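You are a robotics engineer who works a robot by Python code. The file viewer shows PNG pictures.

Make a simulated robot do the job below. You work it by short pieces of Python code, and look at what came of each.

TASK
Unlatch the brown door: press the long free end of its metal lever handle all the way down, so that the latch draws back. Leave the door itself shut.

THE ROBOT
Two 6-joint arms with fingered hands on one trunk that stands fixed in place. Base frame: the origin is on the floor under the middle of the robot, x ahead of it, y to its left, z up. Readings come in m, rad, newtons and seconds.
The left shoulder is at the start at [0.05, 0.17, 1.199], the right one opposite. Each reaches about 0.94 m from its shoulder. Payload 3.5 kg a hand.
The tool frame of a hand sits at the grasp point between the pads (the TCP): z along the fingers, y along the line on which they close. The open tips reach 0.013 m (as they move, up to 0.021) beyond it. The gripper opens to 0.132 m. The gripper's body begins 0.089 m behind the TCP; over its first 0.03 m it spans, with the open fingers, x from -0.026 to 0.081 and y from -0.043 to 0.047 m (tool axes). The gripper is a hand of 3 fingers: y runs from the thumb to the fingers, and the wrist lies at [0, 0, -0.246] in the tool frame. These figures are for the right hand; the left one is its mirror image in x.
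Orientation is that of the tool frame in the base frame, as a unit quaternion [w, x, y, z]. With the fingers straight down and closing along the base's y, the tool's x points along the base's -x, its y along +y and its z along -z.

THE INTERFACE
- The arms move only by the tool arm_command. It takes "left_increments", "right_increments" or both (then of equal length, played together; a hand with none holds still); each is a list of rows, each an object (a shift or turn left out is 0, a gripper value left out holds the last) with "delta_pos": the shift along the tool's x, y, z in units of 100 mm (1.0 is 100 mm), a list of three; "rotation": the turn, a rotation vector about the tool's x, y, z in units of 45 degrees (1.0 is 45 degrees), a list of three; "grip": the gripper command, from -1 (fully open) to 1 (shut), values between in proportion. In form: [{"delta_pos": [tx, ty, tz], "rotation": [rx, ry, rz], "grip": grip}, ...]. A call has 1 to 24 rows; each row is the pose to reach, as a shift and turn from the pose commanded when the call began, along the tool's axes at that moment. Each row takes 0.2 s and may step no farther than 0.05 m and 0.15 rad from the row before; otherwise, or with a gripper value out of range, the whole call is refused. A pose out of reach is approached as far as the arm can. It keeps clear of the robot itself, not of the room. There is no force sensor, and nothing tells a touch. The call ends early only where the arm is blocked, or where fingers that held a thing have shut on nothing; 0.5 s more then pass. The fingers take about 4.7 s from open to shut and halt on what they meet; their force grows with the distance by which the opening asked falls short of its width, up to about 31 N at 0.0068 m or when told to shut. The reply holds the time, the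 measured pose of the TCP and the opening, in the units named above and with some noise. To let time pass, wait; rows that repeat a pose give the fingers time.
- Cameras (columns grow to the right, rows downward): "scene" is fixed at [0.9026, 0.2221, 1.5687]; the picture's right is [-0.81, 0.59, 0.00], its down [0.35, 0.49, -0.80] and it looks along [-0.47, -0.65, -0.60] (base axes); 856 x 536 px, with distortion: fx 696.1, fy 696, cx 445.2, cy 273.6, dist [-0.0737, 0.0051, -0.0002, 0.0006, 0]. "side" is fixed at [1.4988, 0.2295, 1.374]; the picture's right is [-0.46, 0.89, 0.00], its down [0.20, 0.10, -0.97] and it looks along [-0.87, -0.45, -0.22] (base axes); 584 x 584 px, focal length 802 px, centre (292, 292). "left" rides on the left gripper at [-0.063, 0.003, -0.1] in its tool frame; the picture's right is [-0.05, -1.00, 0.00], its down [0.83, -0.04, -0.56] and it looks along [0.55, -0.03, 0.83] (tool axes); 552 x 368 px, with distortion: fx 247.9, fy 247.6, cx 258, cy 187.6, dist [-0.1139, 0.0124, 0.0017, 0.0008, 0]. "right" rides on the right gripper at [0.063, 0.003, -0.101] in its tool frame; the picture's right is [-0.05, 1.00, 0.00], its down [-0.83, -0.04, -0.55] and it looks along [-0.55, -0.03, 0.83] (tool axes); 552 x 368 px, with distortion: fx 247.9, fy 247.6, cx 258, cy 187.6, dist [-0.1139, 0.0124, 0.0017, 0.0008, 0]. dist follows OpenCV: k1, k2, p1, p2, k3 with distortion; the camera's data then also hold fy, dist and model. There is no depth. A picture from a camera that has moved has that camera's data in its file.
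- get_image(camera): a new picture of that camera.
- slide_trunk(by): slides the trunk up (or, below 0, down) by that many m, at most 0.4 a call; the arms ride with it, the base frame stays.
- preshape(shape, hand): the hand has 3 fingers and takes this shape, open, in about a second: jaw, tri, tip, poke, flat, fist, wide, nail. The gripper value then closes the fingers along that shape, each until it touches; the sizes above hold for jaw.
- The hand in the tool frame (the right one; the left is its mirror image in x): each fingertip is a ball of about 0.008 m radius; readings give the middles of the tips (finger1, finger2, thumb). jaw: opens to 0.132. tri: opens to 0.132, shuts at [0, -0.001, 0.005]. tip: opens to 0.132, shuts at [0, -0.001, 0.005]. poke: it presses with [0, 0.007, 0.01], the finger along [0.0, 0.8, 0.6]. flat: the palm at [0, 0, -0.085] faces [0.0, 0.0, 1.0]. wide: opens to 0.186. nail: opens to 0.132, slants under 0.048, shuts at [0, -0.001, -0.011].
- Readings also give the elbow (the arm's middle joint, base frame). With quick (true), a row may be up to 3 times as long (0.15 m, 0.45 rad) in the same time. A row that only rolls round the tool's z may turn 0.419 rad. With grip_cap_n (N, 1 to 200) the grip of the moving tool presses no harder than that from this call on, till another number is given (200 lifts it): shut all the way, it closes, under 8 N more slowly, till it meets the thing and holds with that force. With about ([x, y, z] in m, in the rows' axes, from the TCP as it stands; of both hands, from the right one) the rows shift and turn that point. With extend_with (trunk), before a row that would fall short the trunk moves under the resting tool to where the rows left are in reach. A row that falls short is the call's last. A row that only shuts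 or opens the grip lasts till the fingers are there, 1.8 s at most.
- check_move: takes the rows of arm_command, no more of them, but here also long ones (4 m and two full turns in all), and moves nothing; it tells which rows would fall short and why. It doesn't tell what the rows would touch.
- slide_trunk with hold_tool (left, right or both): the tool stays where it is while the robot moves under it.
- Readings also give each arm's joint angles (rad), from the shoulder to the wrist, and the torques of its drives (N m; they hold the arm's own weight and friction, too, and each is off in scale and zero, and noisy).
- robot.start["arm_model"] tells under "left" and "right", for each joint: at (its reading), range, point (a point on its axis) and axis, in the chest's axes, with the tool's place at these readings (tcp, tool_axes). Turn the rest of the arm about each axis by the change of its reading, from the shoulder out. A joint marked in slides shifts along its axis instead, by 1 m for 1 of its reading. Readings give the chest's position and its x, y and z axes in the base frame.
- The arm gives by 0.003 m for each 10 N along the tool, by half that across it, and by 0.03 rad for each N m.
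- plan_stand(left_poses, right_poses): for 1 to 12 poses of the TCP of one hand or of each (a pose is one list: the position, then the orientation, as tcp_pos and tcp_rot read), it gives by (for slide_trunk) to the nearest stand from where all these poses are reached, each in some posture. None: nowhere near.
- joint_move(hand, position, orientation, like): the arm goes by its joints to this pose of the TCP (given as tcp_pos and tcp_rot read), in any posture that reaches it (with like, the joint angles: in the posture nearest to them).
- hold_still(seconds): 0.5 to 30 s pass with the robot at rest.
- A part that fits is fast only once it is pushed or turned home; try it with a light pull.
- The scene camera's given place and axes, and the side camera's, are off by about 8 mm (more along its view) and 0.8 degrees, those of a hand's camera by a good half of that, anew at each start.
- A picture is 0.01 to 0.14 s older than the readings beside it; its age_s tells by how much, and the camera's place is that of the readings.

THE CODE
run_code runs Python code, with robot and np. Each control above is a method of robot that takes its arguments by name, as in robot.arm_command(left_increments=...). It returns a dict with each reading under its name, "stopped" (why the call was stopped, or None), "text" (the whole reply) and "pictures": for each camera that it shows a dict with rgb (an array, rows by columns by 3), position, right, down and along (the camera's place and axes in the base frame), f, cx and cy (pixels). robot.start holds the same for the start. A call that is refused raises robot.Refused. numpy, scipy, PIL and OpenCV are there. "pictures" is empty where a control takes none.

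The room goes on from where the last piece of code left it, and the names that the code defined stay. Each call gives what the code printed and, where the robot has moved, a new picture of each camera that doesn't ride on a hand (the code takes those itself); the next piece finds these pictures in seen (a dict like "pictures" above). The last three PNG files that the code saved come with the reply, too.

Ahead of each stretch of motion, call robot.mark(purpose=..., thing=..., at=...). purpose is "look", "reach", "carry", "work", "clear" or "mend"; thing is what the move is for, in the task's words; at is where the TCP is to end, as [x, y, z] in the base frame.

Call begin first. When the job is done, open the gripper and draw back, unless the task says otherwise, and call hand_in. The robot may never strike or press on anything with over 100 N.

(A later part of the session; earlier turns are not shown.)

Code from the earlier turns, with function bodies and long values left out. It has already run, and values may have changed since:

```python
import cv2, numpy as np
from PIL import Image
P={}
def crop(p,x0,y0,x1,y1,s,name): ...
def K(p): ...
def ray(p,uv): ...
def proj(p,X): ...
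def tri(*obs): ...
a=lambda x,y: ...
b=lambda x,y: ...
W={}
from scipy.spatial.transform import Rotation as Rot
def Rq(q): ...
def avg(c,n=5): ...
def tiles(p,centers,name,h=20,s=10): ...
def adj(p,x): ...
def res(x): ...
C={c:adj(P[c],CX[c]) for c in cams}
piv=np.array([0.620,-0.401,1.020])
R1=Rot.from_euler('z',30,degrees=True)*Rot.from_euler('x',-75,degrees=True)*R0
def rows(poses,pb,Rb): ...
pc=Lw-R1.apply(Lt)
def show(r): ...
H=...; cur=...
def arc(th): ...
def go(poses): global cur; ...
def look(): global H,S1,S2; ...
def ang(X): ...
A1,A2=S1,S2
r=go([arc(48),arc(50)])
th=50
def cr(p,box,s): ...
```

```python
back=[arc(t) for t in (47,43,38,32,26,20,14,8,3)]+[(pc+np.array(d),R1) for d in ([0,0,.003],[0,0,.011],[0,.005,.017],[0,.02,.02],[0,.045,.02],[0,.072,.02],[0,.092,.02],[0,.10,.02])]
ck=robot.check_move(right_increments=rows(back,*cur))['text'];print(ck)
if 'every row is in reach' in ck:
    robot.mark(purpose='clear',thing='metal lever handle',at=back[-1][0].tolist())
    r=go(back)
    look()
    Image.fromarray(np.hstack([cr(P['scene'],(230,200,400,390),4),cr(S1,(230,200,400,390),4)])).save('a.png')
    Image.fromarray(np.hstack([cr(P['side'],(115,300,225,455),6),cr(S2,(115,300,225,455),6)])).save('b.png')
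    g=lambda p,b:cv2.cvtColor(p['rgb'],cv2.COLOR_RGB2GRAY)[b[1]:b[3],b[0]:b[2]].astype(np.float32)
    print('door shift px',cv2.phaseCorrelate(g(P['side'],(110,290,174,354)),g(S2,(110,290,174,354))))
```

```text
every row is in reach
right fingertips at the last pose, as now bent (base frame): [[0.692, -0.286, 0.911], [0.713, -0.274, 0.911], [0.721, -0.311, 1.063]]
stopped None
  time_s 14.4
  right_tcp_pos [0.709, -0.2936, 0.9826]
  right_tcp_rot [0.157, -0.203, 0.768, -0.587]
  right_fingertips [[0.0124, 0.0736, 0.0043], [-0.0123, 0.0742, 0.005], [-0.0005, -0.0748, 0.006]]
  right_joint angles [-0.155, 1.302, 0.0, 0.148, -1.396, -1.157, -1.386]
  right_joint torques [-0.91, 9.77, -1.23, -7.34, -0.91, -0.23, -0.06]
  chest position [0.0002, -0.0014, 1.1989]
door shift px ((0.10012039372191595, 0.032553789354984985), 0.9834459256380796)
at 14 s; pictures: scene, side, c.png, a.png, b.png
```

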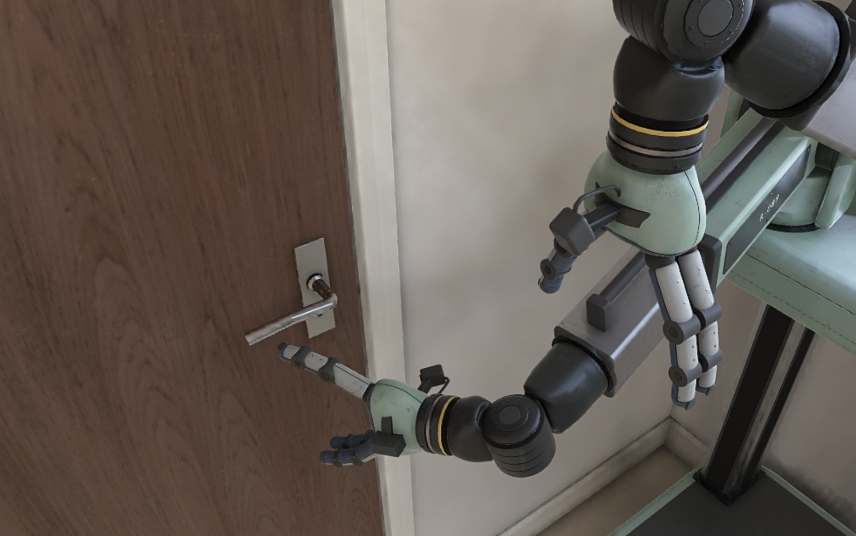

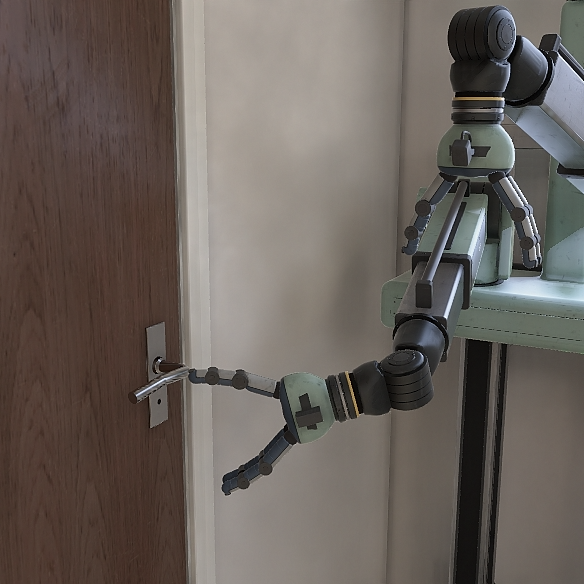

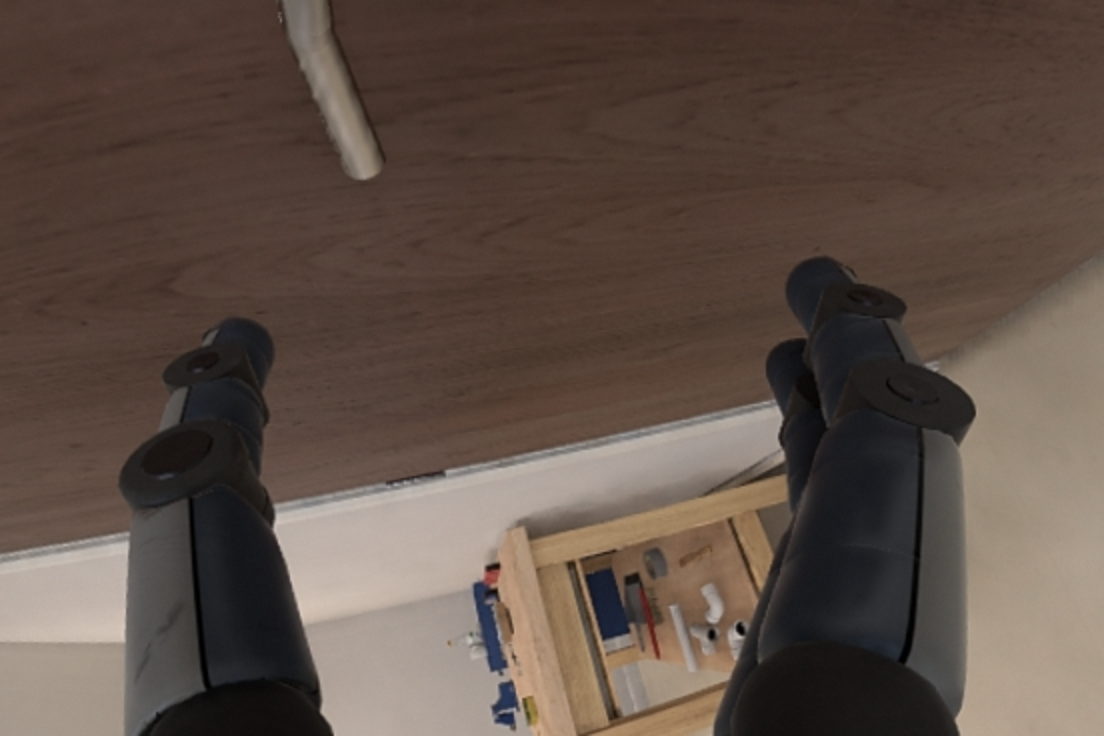

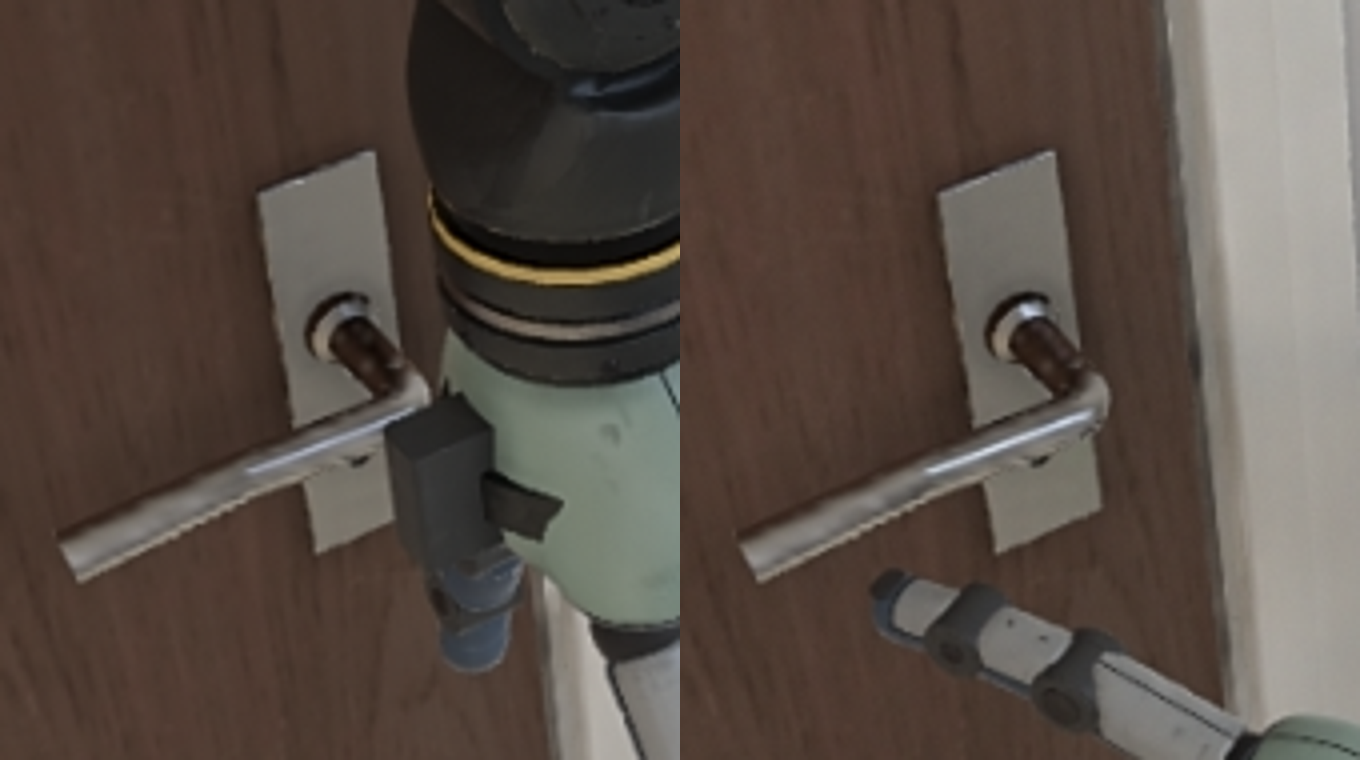

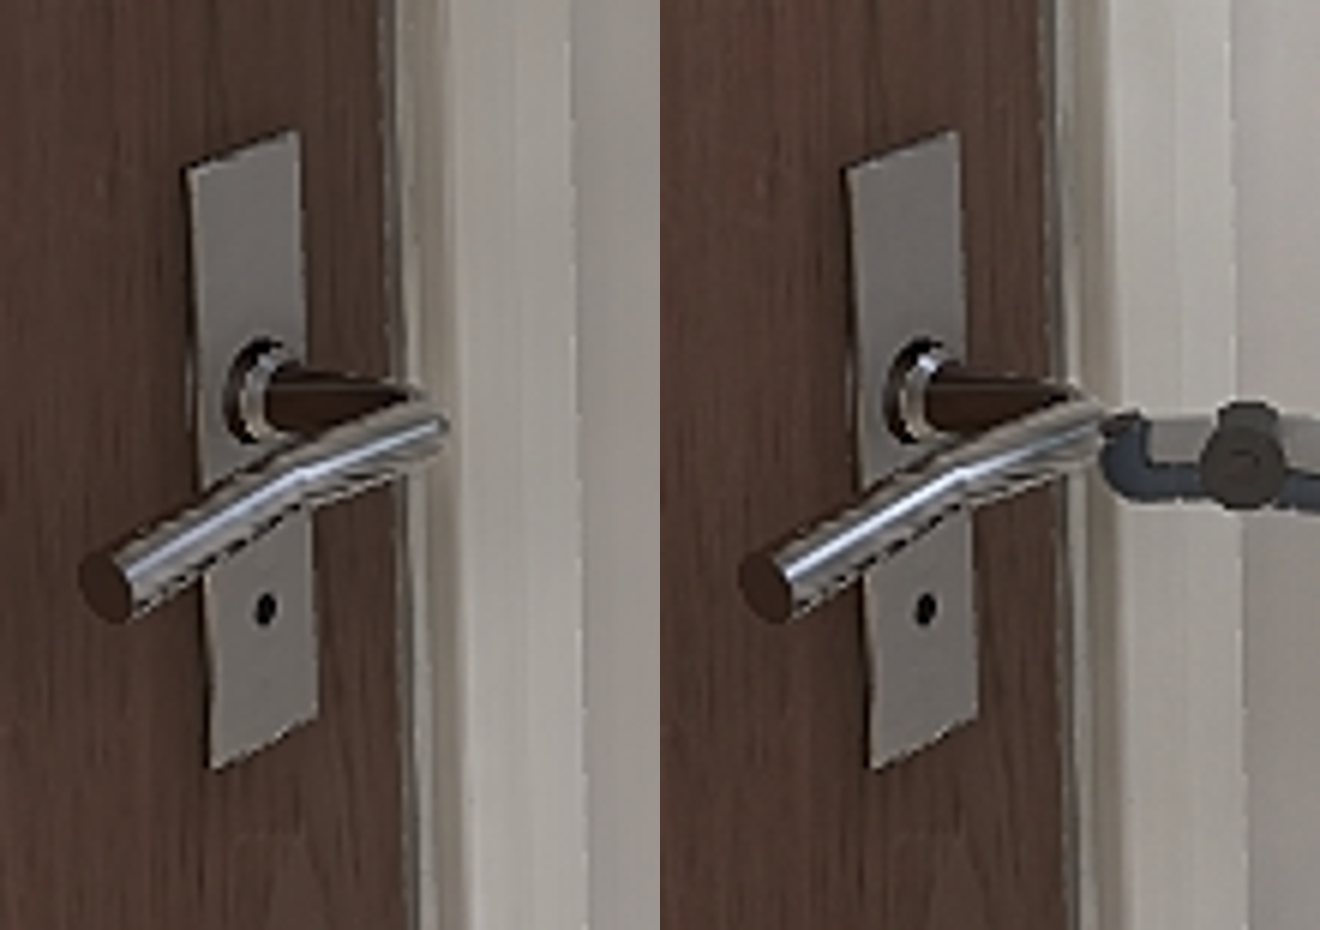

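Request:
hand_in()

```text
Handed in.
```

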